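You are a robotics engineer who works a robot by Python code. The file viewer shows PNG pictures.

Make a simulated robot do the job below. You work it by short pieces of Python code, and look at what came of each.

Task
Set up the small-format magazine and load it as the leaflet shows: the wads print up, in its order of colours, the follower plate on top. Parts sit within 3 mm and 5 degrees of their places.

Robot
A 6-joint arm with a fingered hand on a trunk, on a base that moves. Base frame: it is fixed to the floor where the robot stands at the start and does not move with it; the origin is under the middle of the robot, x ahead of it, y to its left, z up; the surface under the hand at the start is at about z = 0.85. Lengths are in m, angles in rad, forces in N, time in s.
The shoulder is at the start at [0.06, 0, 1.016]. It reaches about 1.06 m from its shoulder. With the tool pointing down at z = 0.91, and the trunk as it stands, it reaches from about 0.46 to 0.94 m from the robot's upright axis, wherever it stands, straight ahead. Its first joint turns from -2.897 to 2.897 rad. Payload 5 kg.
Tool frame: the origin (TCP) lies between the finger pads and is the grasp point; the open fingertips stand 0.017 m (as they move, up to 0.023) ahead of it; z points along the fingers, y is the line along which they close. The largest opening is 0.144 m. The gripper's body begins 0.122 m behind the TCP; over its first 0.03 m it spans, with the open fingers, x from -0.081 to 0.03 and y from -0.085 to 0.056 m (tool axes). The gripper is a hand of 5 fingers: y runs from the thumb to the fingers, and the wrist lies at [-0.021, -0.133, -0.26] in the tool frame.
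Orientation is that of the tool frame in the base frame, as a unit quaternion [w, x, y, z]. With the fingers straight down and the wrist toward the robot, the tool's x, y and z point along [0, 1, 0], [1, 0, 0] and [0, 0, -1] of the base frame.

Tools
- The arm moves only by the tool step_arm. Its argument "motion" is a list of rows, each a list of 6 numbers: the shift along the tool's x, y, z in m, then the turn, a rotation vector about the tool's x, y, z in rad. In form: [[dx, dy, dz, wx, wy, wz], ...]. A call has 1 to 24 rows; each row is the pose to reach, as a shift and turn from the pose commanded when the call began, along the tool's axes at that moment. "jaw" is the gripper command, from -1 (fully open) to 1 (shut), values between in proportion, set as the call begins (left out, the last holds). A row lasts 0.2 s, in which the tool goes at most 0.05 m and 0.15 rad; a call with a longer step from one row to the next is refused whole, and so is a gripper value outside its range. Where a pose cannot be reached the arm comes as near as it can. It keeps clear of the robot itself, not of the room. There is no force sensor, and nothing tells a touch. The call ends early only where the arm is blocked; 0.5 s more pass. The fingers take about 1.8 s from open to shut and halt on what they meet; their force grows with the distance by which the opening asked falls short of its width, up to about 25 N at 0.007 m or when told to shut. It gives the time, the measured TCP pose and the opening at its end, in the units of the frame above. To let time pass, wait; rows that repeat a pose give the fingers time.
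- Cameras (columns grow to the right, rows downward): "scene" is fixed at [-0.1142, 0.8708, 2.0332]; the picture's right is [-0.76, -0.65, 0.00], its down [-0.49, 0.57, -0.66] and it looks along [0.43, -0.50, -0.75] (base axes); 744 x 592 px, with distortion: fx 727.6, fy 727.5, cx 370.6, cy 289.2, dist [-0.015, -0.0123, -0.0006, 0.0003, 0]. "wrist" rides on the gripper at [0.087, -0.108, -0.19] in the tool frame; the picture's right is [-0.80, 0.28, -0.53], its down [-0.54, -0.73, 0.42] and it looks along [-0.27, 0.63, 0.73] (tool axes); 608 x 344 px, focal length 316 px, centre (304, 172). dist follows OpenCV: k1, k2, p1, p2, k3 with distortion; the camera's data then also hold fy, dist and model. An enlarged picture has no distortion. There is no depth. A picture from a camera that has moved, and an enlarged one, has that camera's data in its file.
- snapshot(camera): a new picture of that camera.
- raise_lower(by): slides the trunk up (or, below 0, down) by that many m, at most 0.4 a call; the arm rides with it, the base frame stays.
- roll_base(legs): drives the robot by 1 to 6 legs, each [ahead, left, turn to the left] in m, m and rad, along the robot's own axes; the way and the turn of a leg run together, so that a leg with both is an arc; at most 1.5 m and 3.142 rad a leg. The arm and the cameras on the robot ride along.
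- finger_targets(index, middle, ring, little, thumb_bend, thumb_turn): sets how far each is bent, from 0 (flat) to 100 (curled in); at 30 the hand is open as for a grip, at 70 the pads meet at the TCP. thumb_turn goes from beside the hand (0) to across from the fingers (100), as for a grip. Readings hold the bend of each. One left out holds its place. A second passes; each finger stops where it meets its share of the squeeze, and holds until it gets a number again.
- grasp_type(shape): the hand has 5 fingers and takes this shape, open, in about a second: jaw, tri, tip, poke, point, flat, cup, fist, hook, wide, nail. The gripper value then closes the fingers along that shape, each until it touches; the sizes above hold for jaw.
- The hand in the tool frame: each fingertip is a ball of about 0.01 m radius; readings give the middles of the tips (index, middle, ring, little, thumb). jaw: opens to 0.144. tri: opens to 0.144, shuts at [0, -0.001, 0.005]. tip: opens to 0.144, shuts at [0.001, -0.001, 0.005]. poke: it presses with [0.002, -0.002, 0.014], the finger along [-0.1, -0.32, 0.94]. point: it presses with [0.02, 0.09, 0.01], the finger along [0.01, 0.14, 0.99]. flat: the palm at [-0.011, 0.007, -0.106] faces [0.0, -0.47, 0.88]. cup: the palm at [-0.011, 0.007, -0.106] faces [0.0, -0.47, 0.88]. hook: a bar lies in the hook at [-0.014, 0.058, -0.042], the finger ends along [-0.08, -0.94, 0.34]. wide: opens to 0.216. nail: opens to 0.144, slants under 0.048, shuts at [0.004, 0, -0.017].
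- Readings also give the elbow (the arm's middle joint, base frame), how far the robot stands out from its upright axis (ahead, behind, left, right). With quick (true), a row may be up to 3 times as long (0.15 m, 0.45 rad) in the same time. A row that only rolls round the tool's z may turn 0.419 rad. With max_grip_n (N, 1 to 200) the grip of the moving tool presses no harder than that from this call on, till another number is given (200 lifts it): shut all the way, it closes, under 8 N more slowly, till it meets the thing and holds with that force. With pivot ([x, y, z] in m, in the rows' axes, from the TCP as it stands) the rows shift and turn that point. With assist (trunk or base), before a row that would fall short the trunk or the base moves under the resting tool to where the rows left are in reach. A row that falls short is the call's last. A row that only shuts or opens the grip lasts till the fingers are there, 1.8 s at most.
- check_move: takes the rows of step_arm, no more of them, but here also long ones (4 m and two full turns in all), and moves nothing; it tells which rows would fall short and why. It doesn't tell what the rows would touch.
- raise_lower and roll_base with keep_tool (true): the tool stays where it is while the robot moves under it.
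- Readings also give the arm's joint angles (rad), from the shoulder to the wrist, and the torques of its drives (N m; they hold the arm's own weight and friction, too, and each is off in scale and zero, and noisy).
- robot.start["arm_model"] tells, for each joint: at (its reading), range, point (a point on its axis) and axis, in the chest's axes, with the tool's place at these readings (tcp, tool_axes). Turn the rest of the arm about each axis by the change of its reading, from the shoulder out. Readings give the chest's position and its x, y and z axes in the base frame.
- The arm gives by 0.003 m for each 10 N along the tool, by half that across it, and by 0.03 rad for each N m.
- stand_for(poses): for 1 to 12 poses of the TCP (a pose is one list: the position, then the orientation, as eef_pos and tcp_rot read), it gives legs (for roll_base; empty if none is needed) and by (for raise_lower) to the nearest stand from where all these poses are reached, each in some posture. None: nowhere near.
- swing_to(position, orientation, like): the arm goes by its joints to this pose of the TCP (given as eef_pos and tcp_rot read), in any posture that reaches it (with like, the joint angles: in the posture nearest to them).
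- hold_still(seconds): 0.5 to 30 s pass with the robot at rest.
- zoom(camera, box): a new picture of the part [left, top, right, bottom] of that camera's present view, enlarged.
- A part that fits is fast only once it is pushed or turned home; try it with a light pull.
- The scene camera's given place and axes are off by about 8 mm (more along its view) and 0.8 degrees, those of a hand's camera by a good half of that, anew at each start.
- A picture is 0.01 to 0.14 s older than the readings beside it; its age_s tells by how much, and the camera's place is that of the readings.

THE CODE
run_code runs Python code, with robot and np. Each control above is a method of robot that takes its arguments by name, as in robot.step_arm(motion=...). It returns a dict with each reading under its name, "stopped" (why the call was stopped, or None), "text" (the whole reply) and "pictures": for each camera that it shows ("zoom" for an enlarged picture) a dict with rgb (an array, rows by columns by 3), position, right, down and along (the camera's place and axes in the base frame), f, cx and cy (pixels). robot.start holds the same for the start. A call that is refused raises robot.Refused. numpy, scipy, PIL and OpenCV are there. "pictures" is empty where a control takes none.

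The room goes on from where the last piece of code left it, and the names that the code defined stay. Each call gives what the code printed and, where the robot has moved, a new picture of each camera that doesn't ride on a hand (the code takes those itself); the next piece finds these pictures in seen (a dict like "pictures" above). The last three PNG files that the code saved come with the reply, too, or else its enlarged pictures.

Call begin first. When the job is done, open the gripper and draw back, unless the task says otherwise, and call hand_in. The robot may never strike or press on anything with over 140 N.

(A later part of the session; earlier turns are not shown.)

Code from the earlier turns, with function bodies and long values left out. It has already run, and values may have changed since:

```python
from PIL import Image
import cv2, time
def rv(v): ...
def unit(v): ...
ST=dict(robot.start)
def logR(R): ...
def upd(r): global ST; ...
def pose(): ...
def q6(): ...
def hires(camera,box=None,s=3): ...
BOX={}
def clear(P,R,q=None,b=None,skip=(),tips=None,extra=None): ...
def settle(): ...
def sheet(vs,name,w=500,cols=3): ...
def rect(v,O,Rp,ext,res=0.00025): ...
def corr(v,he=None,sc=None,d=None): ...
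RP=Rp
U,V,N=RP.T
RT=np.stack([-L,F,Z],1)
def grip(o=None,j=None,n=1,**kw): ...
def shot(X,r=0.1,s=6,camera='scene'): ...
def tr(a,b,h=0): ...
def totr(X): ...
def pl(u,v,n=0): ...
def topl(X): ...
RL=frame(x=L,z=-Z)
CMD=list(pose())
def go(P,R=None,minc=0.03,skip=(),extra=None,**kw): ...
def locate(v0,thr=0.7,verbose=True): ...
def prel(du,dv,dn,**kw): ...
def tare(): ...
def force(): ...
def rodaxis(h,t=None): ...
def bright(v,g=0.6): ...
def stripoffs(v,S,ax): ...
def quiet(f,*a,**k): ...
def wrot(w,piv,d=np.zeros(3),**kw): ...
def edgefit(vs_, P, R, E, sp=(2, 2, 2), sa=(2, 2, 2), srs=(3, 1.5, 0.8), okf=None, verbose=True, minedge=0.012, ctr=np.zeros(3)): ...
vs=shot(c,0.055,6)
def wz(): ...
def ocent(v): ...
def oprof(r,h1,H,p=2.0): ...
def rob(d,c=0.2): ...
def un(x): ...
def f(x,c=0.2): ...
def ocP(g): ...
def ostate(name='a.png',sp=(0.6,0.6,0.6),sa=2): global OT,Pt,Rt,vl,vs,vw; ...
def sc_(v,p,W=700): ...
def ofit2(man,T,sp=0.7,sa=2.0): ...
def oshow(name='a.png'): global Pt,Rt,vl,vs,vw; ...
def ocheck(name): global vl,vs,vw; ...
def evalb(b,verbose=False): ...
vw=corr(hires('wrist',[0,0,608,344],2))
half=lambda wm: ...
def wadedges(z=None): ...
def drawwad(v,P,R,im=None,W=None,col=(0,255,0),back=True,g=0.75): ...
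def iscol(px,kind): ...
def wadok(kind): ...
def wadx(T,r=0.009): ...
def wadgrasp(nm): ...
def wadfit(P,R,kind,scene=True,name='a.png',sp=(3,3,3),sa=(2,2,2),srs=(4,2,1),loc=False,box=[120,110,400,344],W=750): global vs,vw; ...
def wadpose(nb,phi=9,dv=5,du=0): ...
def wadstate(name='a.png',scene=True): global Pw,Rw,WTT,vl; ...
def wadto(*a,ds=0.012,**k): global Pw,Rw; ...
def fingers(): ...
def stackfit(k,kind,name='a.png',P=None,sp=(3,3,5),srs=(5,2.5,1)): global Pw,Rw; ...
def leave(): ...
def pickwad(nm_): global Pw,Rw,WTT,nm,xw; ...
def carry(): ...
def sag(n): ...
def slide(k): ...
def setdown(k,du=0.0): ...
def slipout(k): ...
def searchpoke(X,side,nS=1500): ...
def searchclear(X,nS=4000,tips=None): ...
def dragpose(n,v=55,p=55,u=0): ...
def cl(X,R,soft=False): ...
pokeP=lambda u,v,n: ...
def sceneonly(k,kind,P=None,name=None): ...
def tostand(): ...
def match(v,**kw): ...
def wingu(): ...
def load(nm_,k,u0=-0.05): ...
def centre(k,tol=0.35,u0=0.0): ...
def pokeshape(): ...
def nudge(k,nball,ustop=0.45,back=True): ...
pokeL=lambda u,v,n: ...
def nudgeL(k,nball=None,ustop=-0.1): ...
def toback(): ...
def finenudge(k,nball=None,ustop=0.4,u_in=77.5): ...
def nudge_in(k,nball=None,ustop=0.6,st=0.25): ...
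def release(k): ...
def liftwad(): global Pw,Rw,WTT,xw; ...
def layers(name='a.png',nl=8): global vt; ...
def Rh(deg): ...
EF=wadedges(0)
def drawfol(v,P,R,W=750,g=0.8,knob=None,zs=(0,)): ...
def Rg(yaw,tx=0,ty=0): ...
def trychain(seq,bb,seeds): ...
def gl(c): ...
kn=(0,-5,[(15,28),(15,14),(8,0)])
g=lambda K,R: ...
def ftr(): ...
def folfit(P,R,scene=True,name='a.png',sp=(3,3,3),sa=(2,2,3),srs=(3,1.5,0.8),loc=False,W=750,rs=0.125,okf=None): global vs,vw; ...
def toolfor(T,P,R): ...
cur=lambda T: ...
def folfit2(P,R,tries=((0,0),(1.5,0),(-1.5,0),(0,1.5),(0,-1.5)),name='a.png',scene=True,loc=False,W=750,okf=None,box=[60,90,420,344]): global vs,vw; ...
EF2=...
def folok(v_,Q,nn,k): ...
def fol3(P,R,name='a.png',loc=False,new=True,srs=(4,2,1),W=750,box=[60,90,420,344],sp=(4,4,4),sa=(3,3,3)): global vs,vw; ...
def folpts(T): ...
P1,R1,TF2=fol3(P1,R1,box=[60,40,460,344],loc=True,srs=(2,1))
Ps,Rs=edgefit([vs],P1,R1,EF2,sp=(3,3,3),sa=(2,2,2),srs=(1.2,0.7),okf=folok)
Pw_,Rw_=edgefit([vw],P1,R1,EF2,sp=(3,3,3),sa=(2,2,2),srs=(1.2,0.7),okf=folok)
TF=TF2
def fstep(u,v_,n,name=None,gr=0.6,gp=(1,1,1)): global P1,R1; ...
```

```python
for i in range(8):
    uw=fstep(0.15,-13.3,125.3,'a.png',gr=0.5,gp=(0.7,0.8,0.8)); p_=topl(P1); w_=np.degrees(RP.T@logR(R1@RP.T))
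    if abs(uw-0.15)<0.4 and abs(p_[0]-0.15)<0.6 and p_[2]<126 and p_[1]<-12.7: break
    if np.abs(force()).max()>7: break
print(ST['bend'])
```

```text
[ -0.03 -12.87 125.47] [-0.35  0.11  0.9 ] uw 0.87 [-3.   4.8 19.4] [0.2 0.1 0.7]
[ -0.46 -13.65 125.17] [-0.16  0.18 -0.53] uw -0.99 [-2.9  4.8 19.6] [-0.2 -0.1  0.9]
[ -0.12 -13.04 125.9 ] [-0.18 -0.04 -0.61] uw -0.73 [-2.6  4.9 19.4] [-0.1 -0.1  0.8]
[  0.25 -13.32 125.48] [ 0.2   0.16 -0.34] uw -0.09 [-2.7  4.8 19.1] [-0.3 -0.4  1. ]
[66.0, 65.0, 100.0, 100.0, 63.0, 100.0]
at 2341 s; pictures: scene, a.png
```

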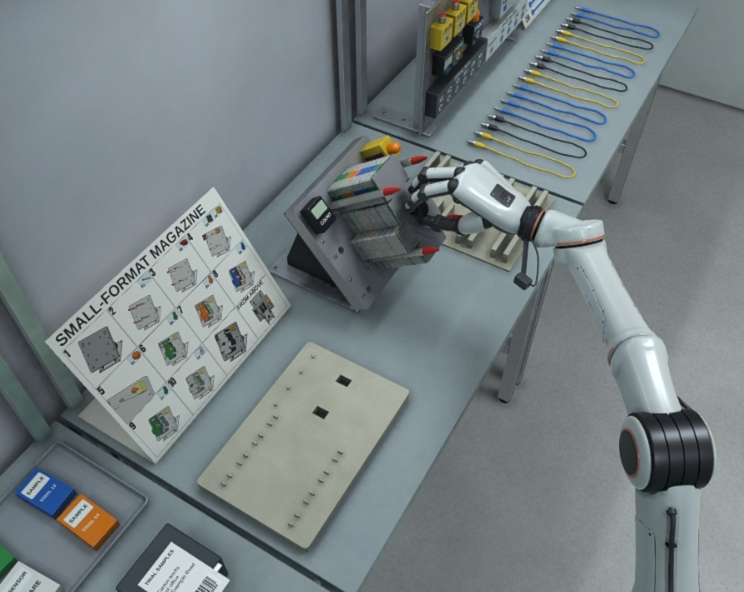

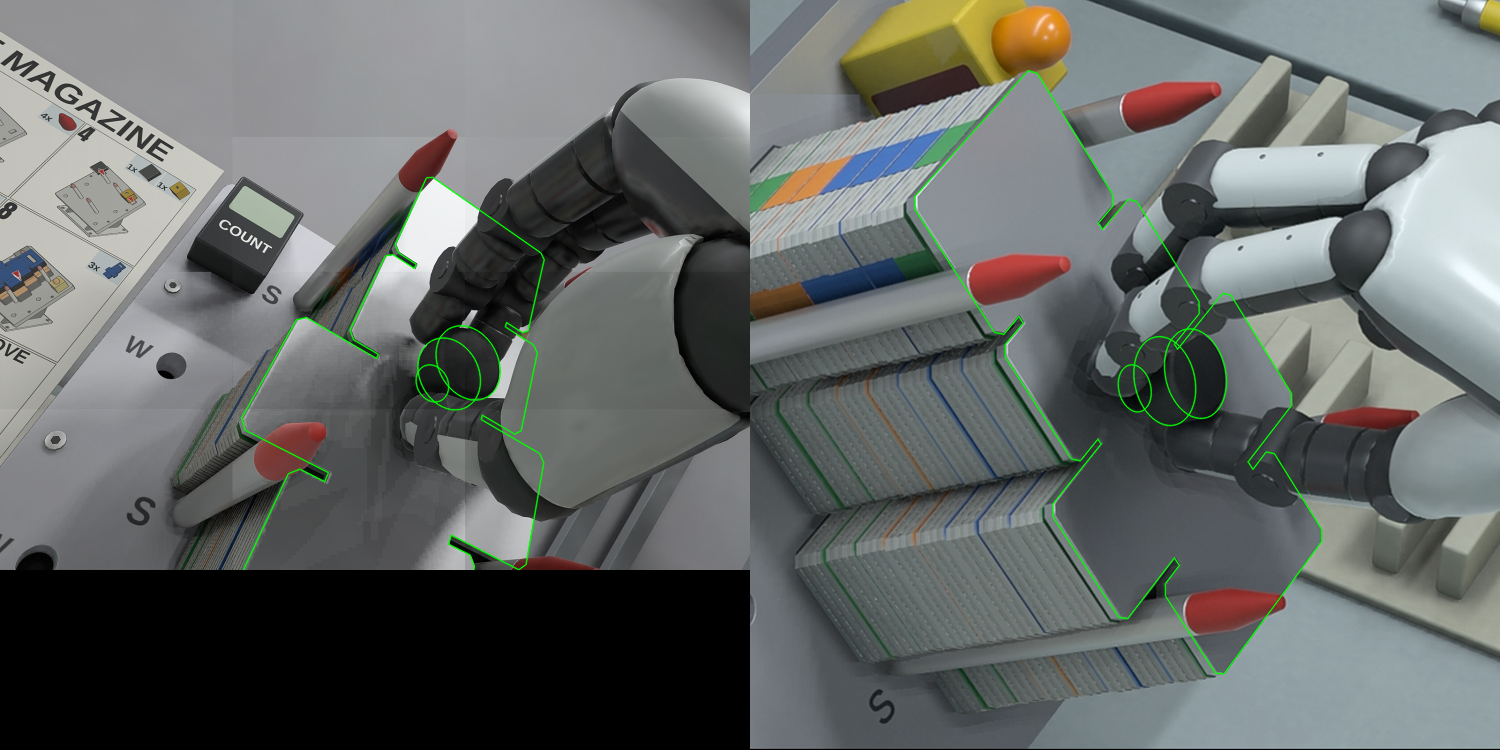

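```python
upd(robot.finger_targets(index=61,middle=60,thumb_bend=60)); print(ST['fingertips'],ST['opening'])
upd(robot.finger_targets(index=55,middle=55,thumb_bend=55)); settle(); print(ST['fingertips'],ST['opening'],np.round(force(),1))
P1,R1,T_=quiet(fol3,P1,R1,box=[60,40,460,344],loc=True,srs=(2.5,1.5),name='a.png'); print(np.round(topl(P1),2),np.round(np.degrees(RP.T@logR(R1@RP.T)),2), fingers())
```

```text
[[0.0091, 0.0263, 0.0055], [-0.016, 0.0279, 0.0056], [-0.0361, -0.0049, -0.0928], [-0.0524, -0.0066, -0.0989], [-0.0011, -0.0298, 0.0039]] 0.0417
[[0.0078, 0.0362, 0.0047], [-0.0156, 0.0368, 0.0051], [-0.0361, -0.0049, -0.0928], [-0.0524, -0.0066, -0.0989], [-0.0032, -0.0371, 0.0039]] 0.0603 [-0.4 -2.2 -1.3]
[  0.88 -14.08 125.04] [-0.63 -0.28 -0.72] [[ -9.2  17.3 140.5]
 [ 14.2  18.  139.8]
 [  2.  -55.9 137.4]]
at 2343 s; pictures: scene, a.png
```

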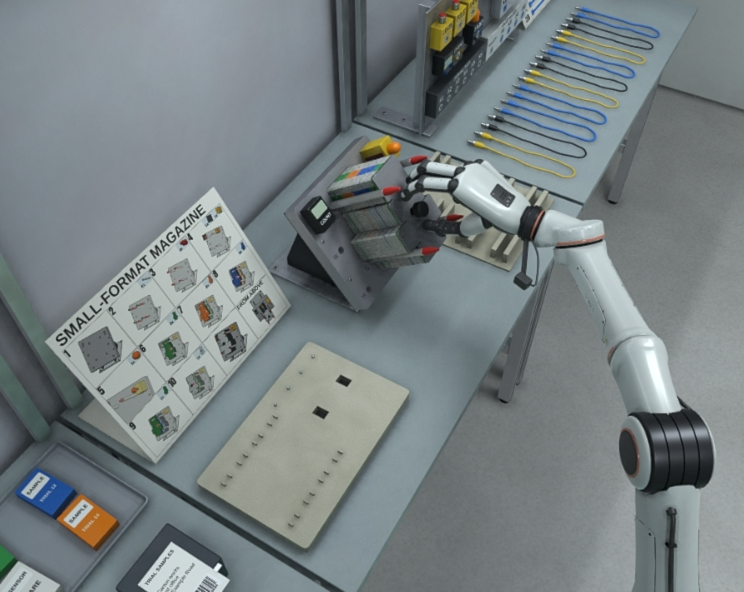

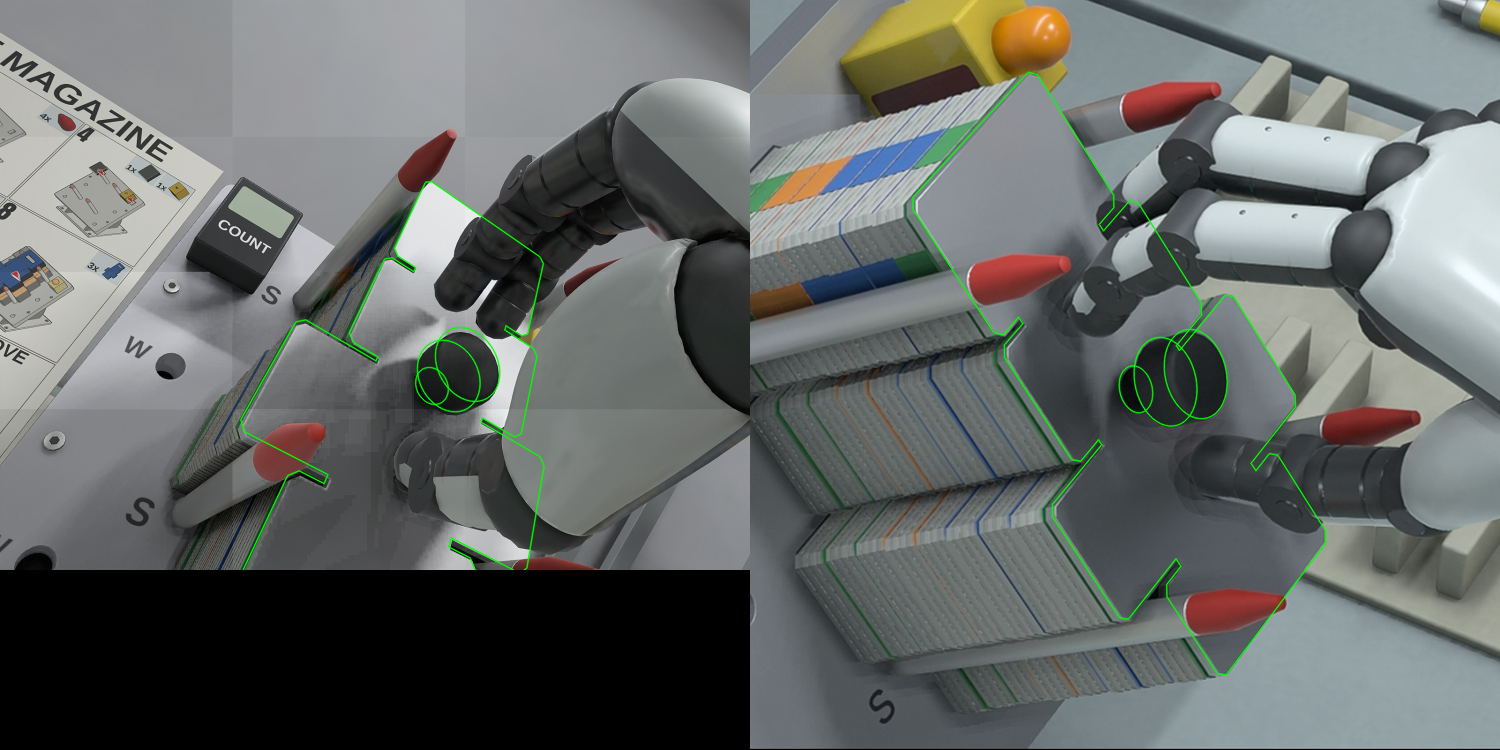

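```python
prel(0,0,35,ds=0.008); prel(0,0,70,ds=0.02); settle()
BOX['fol']=(pl(0,-14.5,136),RP,np.array([0.063,0.1,0.017]))
go(CMD[0]+RT@np.array([0.06,-0.06,0.0]),CMD[1]); settle()
vs=shot(pl(0,-14,124),0.125,6)
Ps,Rs=edgefit([vs],pl(0.5,-14.5,124),RP,EF2,sp=(3,1,1),sa=(1,1,1),srs=(1.5,1,0.7)); print('scene',np.round(topl(Ps),2),np.round(np.degrees(RP.T@logR(Rs@RP.T)),2))
Image.fromarray(bright(vs,0.75)['rgb']).save('a.png')
vw=corr(hires('wrist',None,2)); Image.fromarray(bright(vw,0.75)['rgb']).save('b.png')
```

```text
edgefit [ 0.15  0.1   0.45 -0.31 -0.84  0.01] n 312 inl 220 med 0.1
scene [  0.65 -14.4  124.45] [-0.31 -0.84  0.01]
at 2348 s; pictures: scene, a.png, b.png
```

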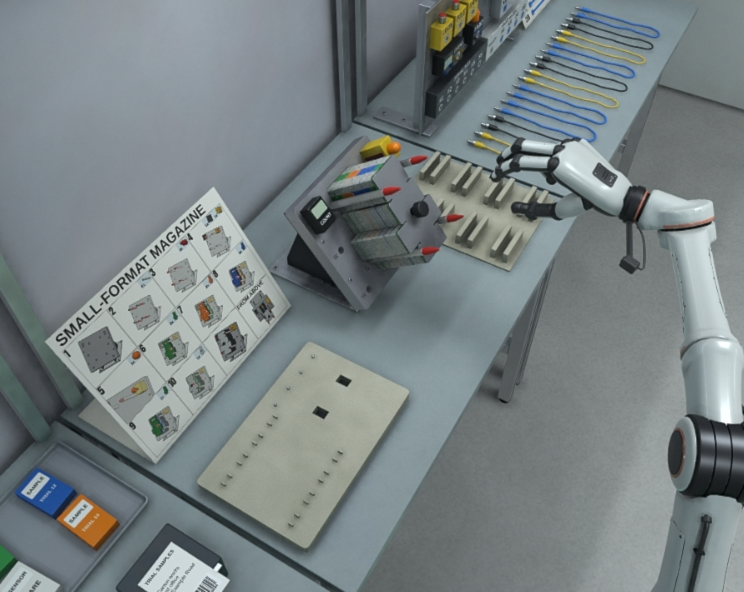

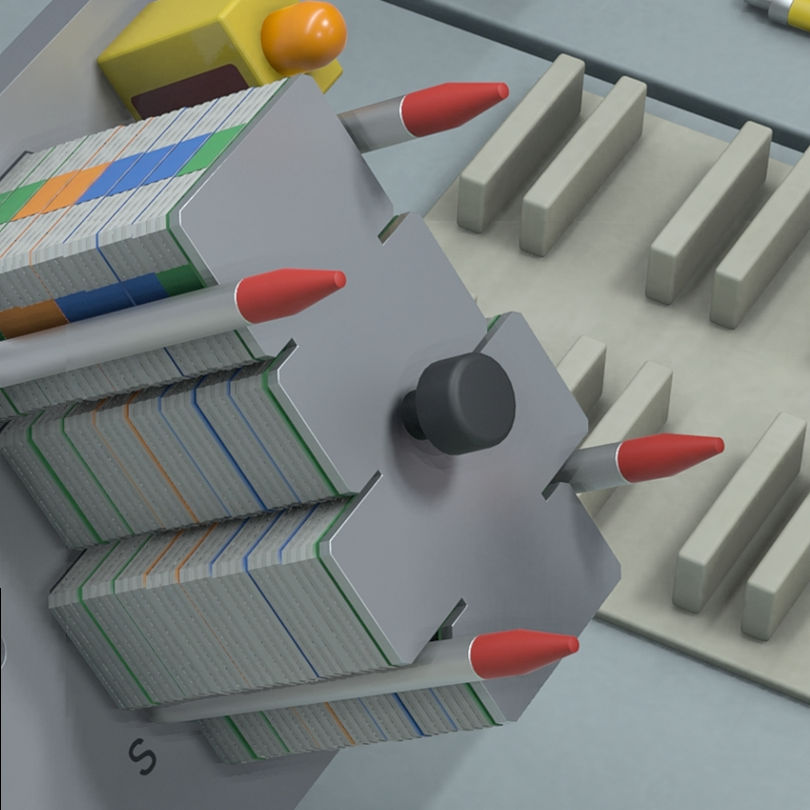

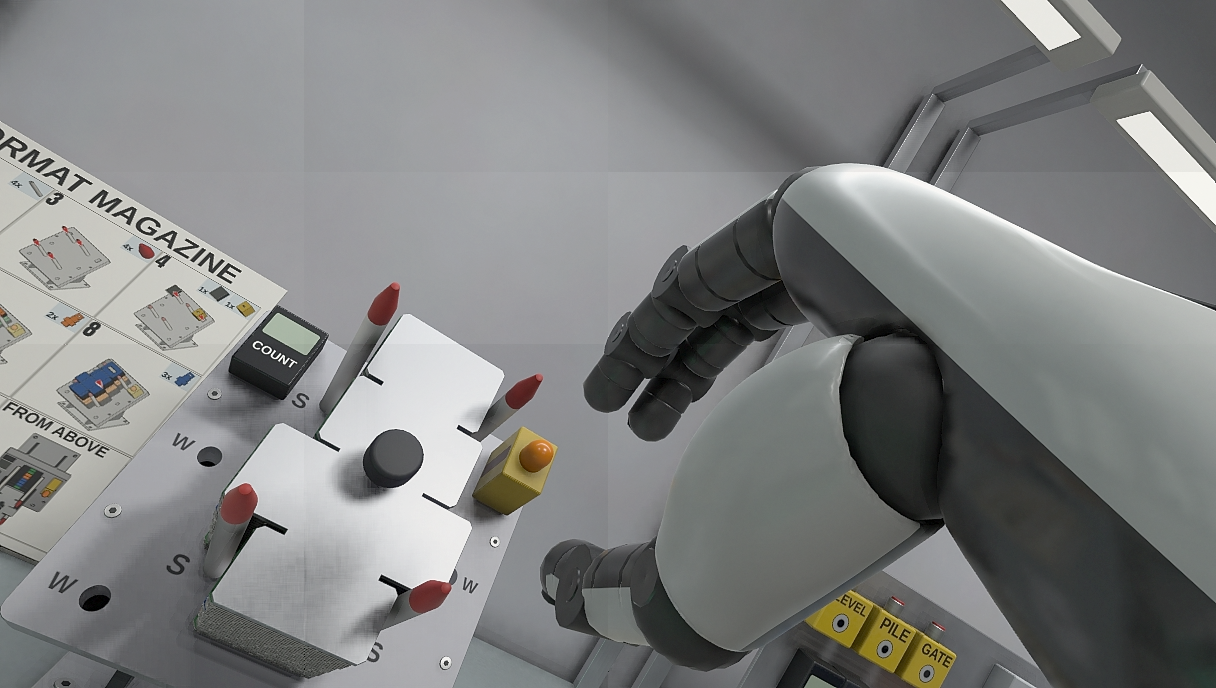

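```python
vw=locate(corr(hires('wrist',[0,120,330,344],4)))
Pw_,Rw_=edgefit([vw,vs],pl(0.5,-14.5,124),RP,EF2,sp=(3,2,2),sa=(1,1,1),srs=(1.5,1,0.7)); print('both',np.round(topl(Pw_),2),np.round(np.degrees(RP.T@logR(Rw_@RP.T)),2))
Pw2,Rw2=edgefit([vw],pl(0.5,-14.5,124),RP,EF2,sp=(3,2,2),sa=(1,1,1),srs=(1.5,1,0.7)); print('wrist',np.round(topl(Pw2),2),np.round(np.degrees(RP.T@logR(Rw2@RP.T)),2))
sheet([dict(rgb=drawfol(v_,Pw_,Rw_,750,knob=kn)) for v_ in (vw,vs)],'a.png',750,2)
```

```text
locate n 6 res 0.1 shift [-0.7 -0.7  0.6] [ 1.7 -0.9  0.2]
edgefit [ 0.27  0.27  0.44 -0.5  -0.9  -0.24] n 607 inl 451 med 0.14
both [  0.77 -14.23 124.44] [-0.5  -0.9  -0.24]
edgefit [ 0.1  -1.07  2.12 -0.48  0.06  0.07] n 295 inl 231 med 0.07
wrist [  0.6  -15.57 126.12] [-0.48  0.06  0.07]
at 2348 s; pictures: a.png
```

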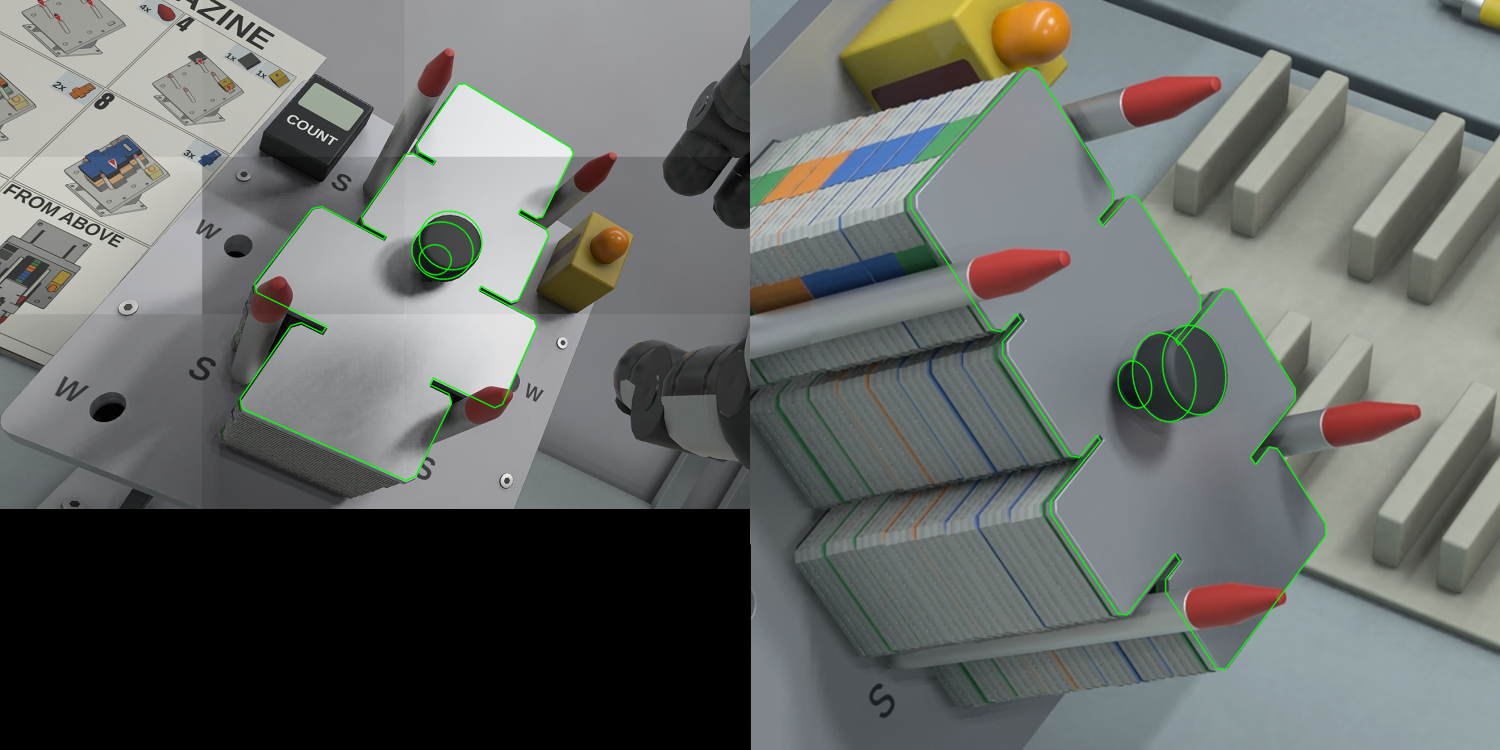

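```python
Ps,Rs=edgefit([vw,vs],Pw2,Rw2,EF,sp=(3,2,2),sa=(1,1,1),srs=(0.9,0.6)); print('both top edges',np.round(topl(Ps),2),np.round(np.degrees(RP.T@logR(Rs@RP.T)),2))
ims=[]
for c_ in (pl(-40,80,122),pl(-63,-45,122),pl(-40,-100,122)):
    v_=shot(c_,0.028,6); ims.append(dict(rgb=cv2.resize(bright(v_,0.7)['rgb'],(500,500),interpolation=cv2.INTER_CUBIC)))
vz=shot(pl(-20,-114,122),0.04,6,'wrist'); ims.append(dict(rgb=cv2.resize(bright(vz,0.6)['rgb'],(500,500),interpolation=cv2.INTER_CUBIC)))
sheet(ims,'a.png',600,2)
```

```text
edgefit [ 0.1   0.21 -0.63  0.33 -0.08 -0.08] n 491 inl 373 med 0.1
both top edges [  0.7  -15.36 125.48] [-0.16 -0.01 -0.01]
at 2348 s; pictures: a.png
```

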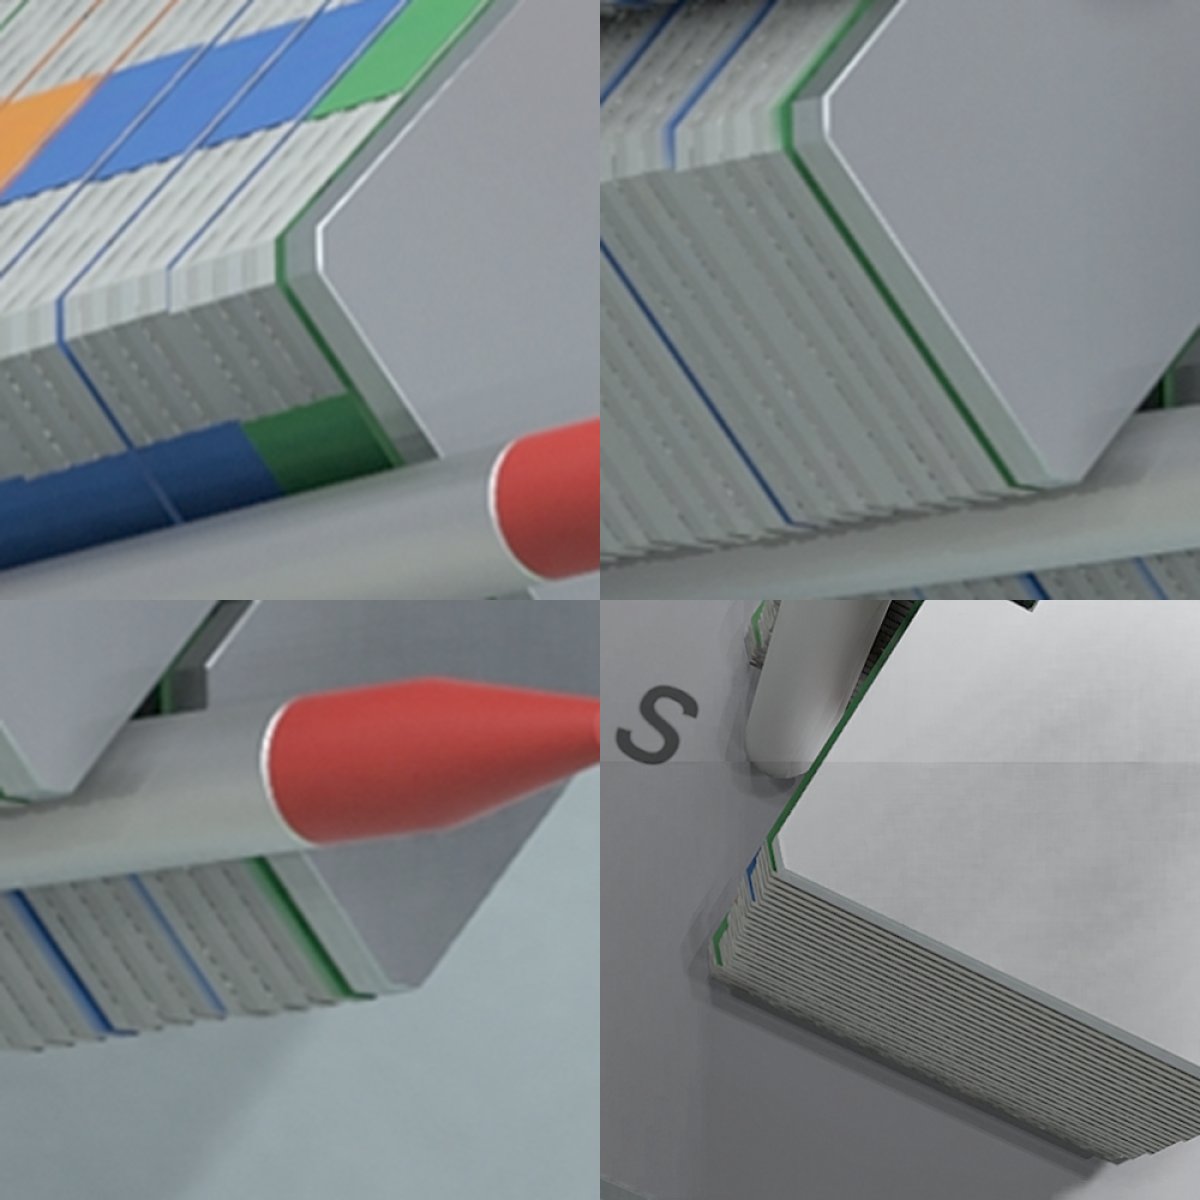

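```python
ims=[]
for h_ in ('ul','ur','ll','lr'):
    S_,ax_=rodaxis(h_); v_=shot(S_+0.008*ax_,0.025,6); ims.append(dict(rgb=cv2.resize(bright(v_,0.75)['rgb'],(400,400),interpolation=cv2.INTER_CUBIC)))
    print(h_,np.round(topl(S_),1),[round(float(x),2) for x in stripoffs(shot(S_+0.012*ax_,0.05,6),S_,ax_)])
sheet(ims,'b.png',350,4)
ocheck('c.png')
vsn=shot(pl(0,88,60),0.09,6); R_=np.column_stack([U,unit(-N+0.031*V),np.cross(U,unit(-N+0.031*V))]); e=[-0.05,0.05,-0.135,0.005]; rs_=0.00015
im=rect(vsn,pl(0,89.4,0),R_,e,rs_); o=[]
for k in range(8):
    y0,y1=[int((e[3]+n_/1000)/rs_) for n_ in (15*k+4,15*k+11)]; row=im[y0:y1].astype(float).mean(0); s=(row.max(1)-row.min(1))/(row.max(1)+10)
    s=s[150:-150]; th=(np.percentile(s,90)+np.percentile(s,20))/2; ii=np.nonzero(s>th)[0]; o.append(round(float(((ii.min()+ii.max())/2+150)*rs_*1000-50),2))
print(o)
Image.fromarray(bright(shot(pl(0,0,60),0.2,4),0.75)['rgb']).save('a.png')
```

```text
ul [-49.8  57.2 145. ] [1.88, -0.18, -0.01, 0.01]
ur [ 49.4  56.6 145. ] [2.53, -0.39, -0.0, 0.01]
ll [-50.7 -78.2 145. ] [2.65, -0.79, -0.01, 0.03]
lr [ 50.4 -78.6 145. ] [1.3, -1.32, -0.01, 0.01]
[-0.88, 0.4, 0.62, -0.13, 0.17, -0.35, 0.62, 0.25]
at 2348 s; pictures: b.png, c.png, a.png
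```

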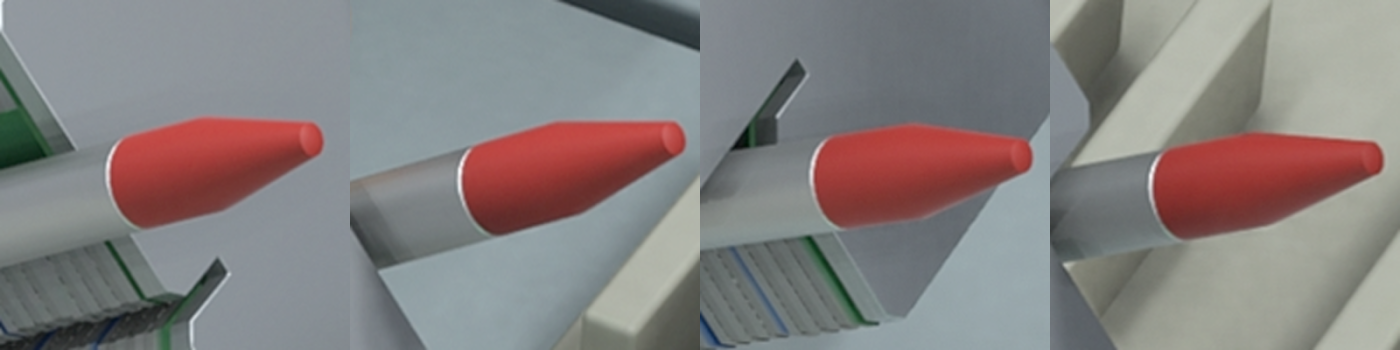

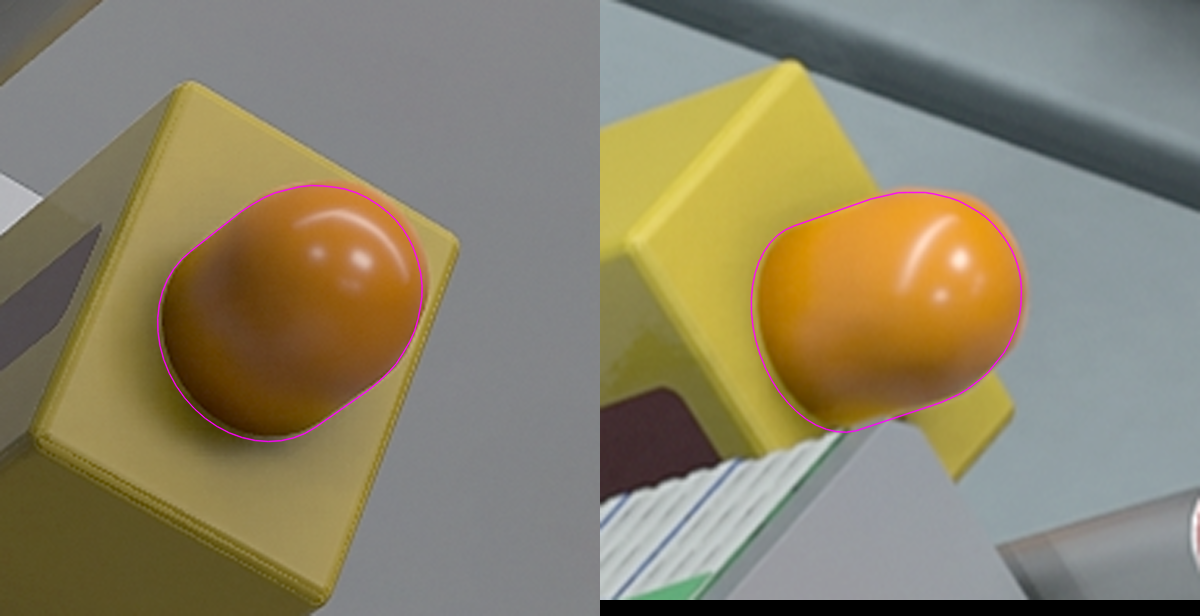

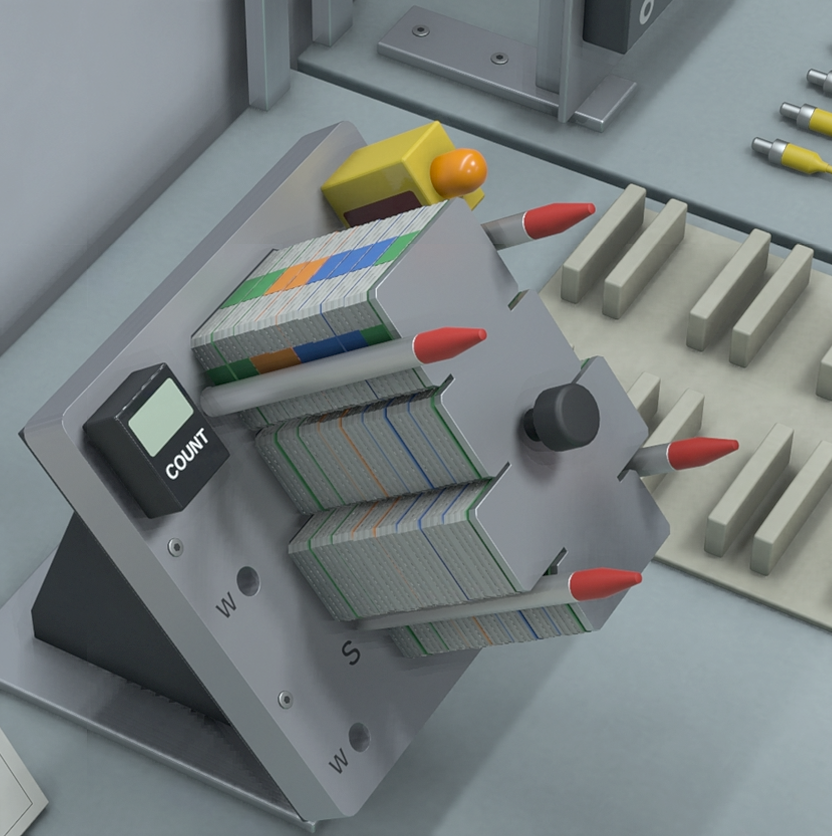

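```python
go(tr(200,-230,300),rv(0.5*logR(CMD[1]@RL.T))@RL); go(tr(120,-130,260),Rg(0,-15)); upd(robot.grasp_type(shape='jaw')); grip(j=-1); settle()
lf=BOX['leaf'][0]
v_=shot(lf+RT@np.array([0.115,-0.05,-0.055]),0.11,5,'wrist'); Image.fromarray(bright(v_,0.8)['rgb']).save('b.png')
go(tr(60,-250,280),RL); upd(robot.hold_still(seconds=10))
print(totr(pose()[0]),ST['opening'],clear(*pose(),q6()))
vs=shot(pl(0,-14,124),0.125,6)
Pe,Re=edgefit([vs],Ps,Rs,EF,sp=(2,.3,.3),sa=(.3,.3,1),srs=(0.9,0.6)); print(np.round(topl(Pe),2),np.round(np.degrees(RP.T@logR(Re@RP.T)),2))
Image.fromarray(bright(shot(pl(0,0,60),0.2,4),0.75)['rgb']).save('a.png')
```

```text
[  58.515  -248.8381  278.6   ] 0.1363 (0.219, 'rod_ll')
edgefit [ 0.14  0.42 -0.17 -0.22 -0.   -0.35] n 251 inl 204 med 0.05
[  0.84 -14.94 125.31] [-0.38 -0.02 -0.37]
at 2369 s; pictures: scene, b.png, a.png
```

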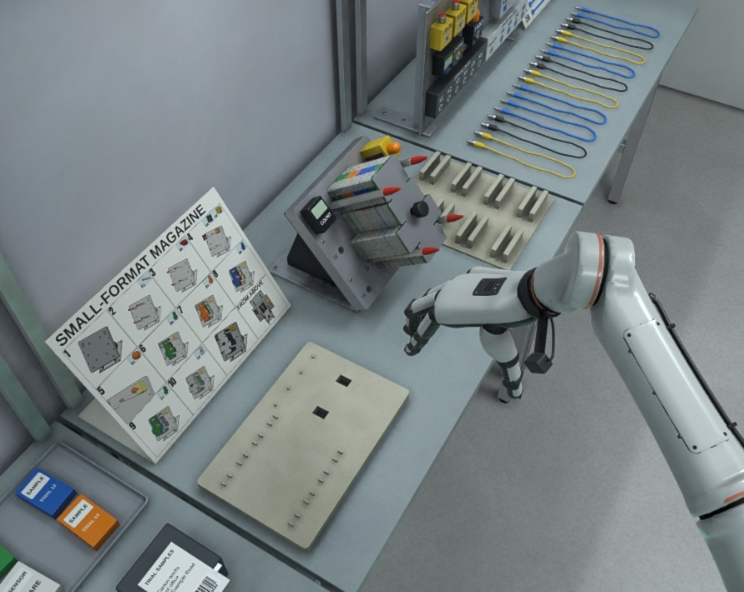

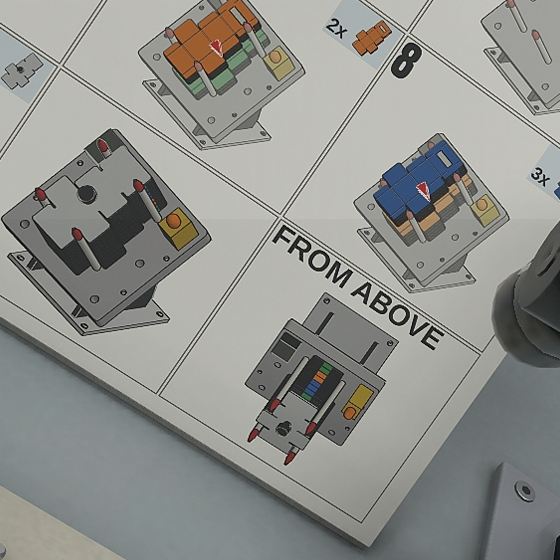

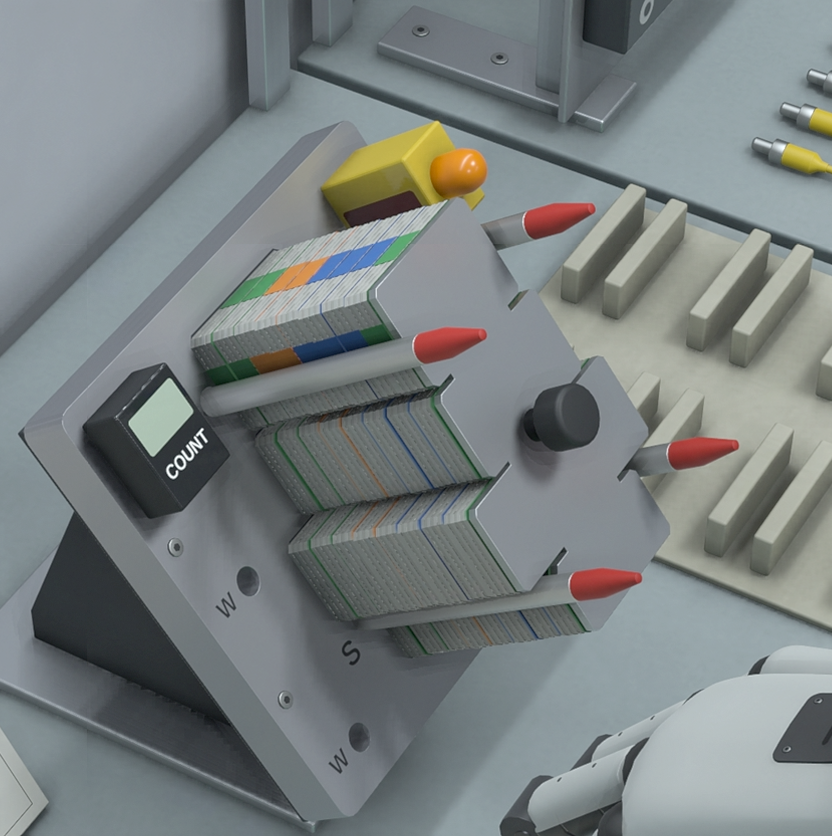

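Request:
hand_in()

```text
Handed in.
```

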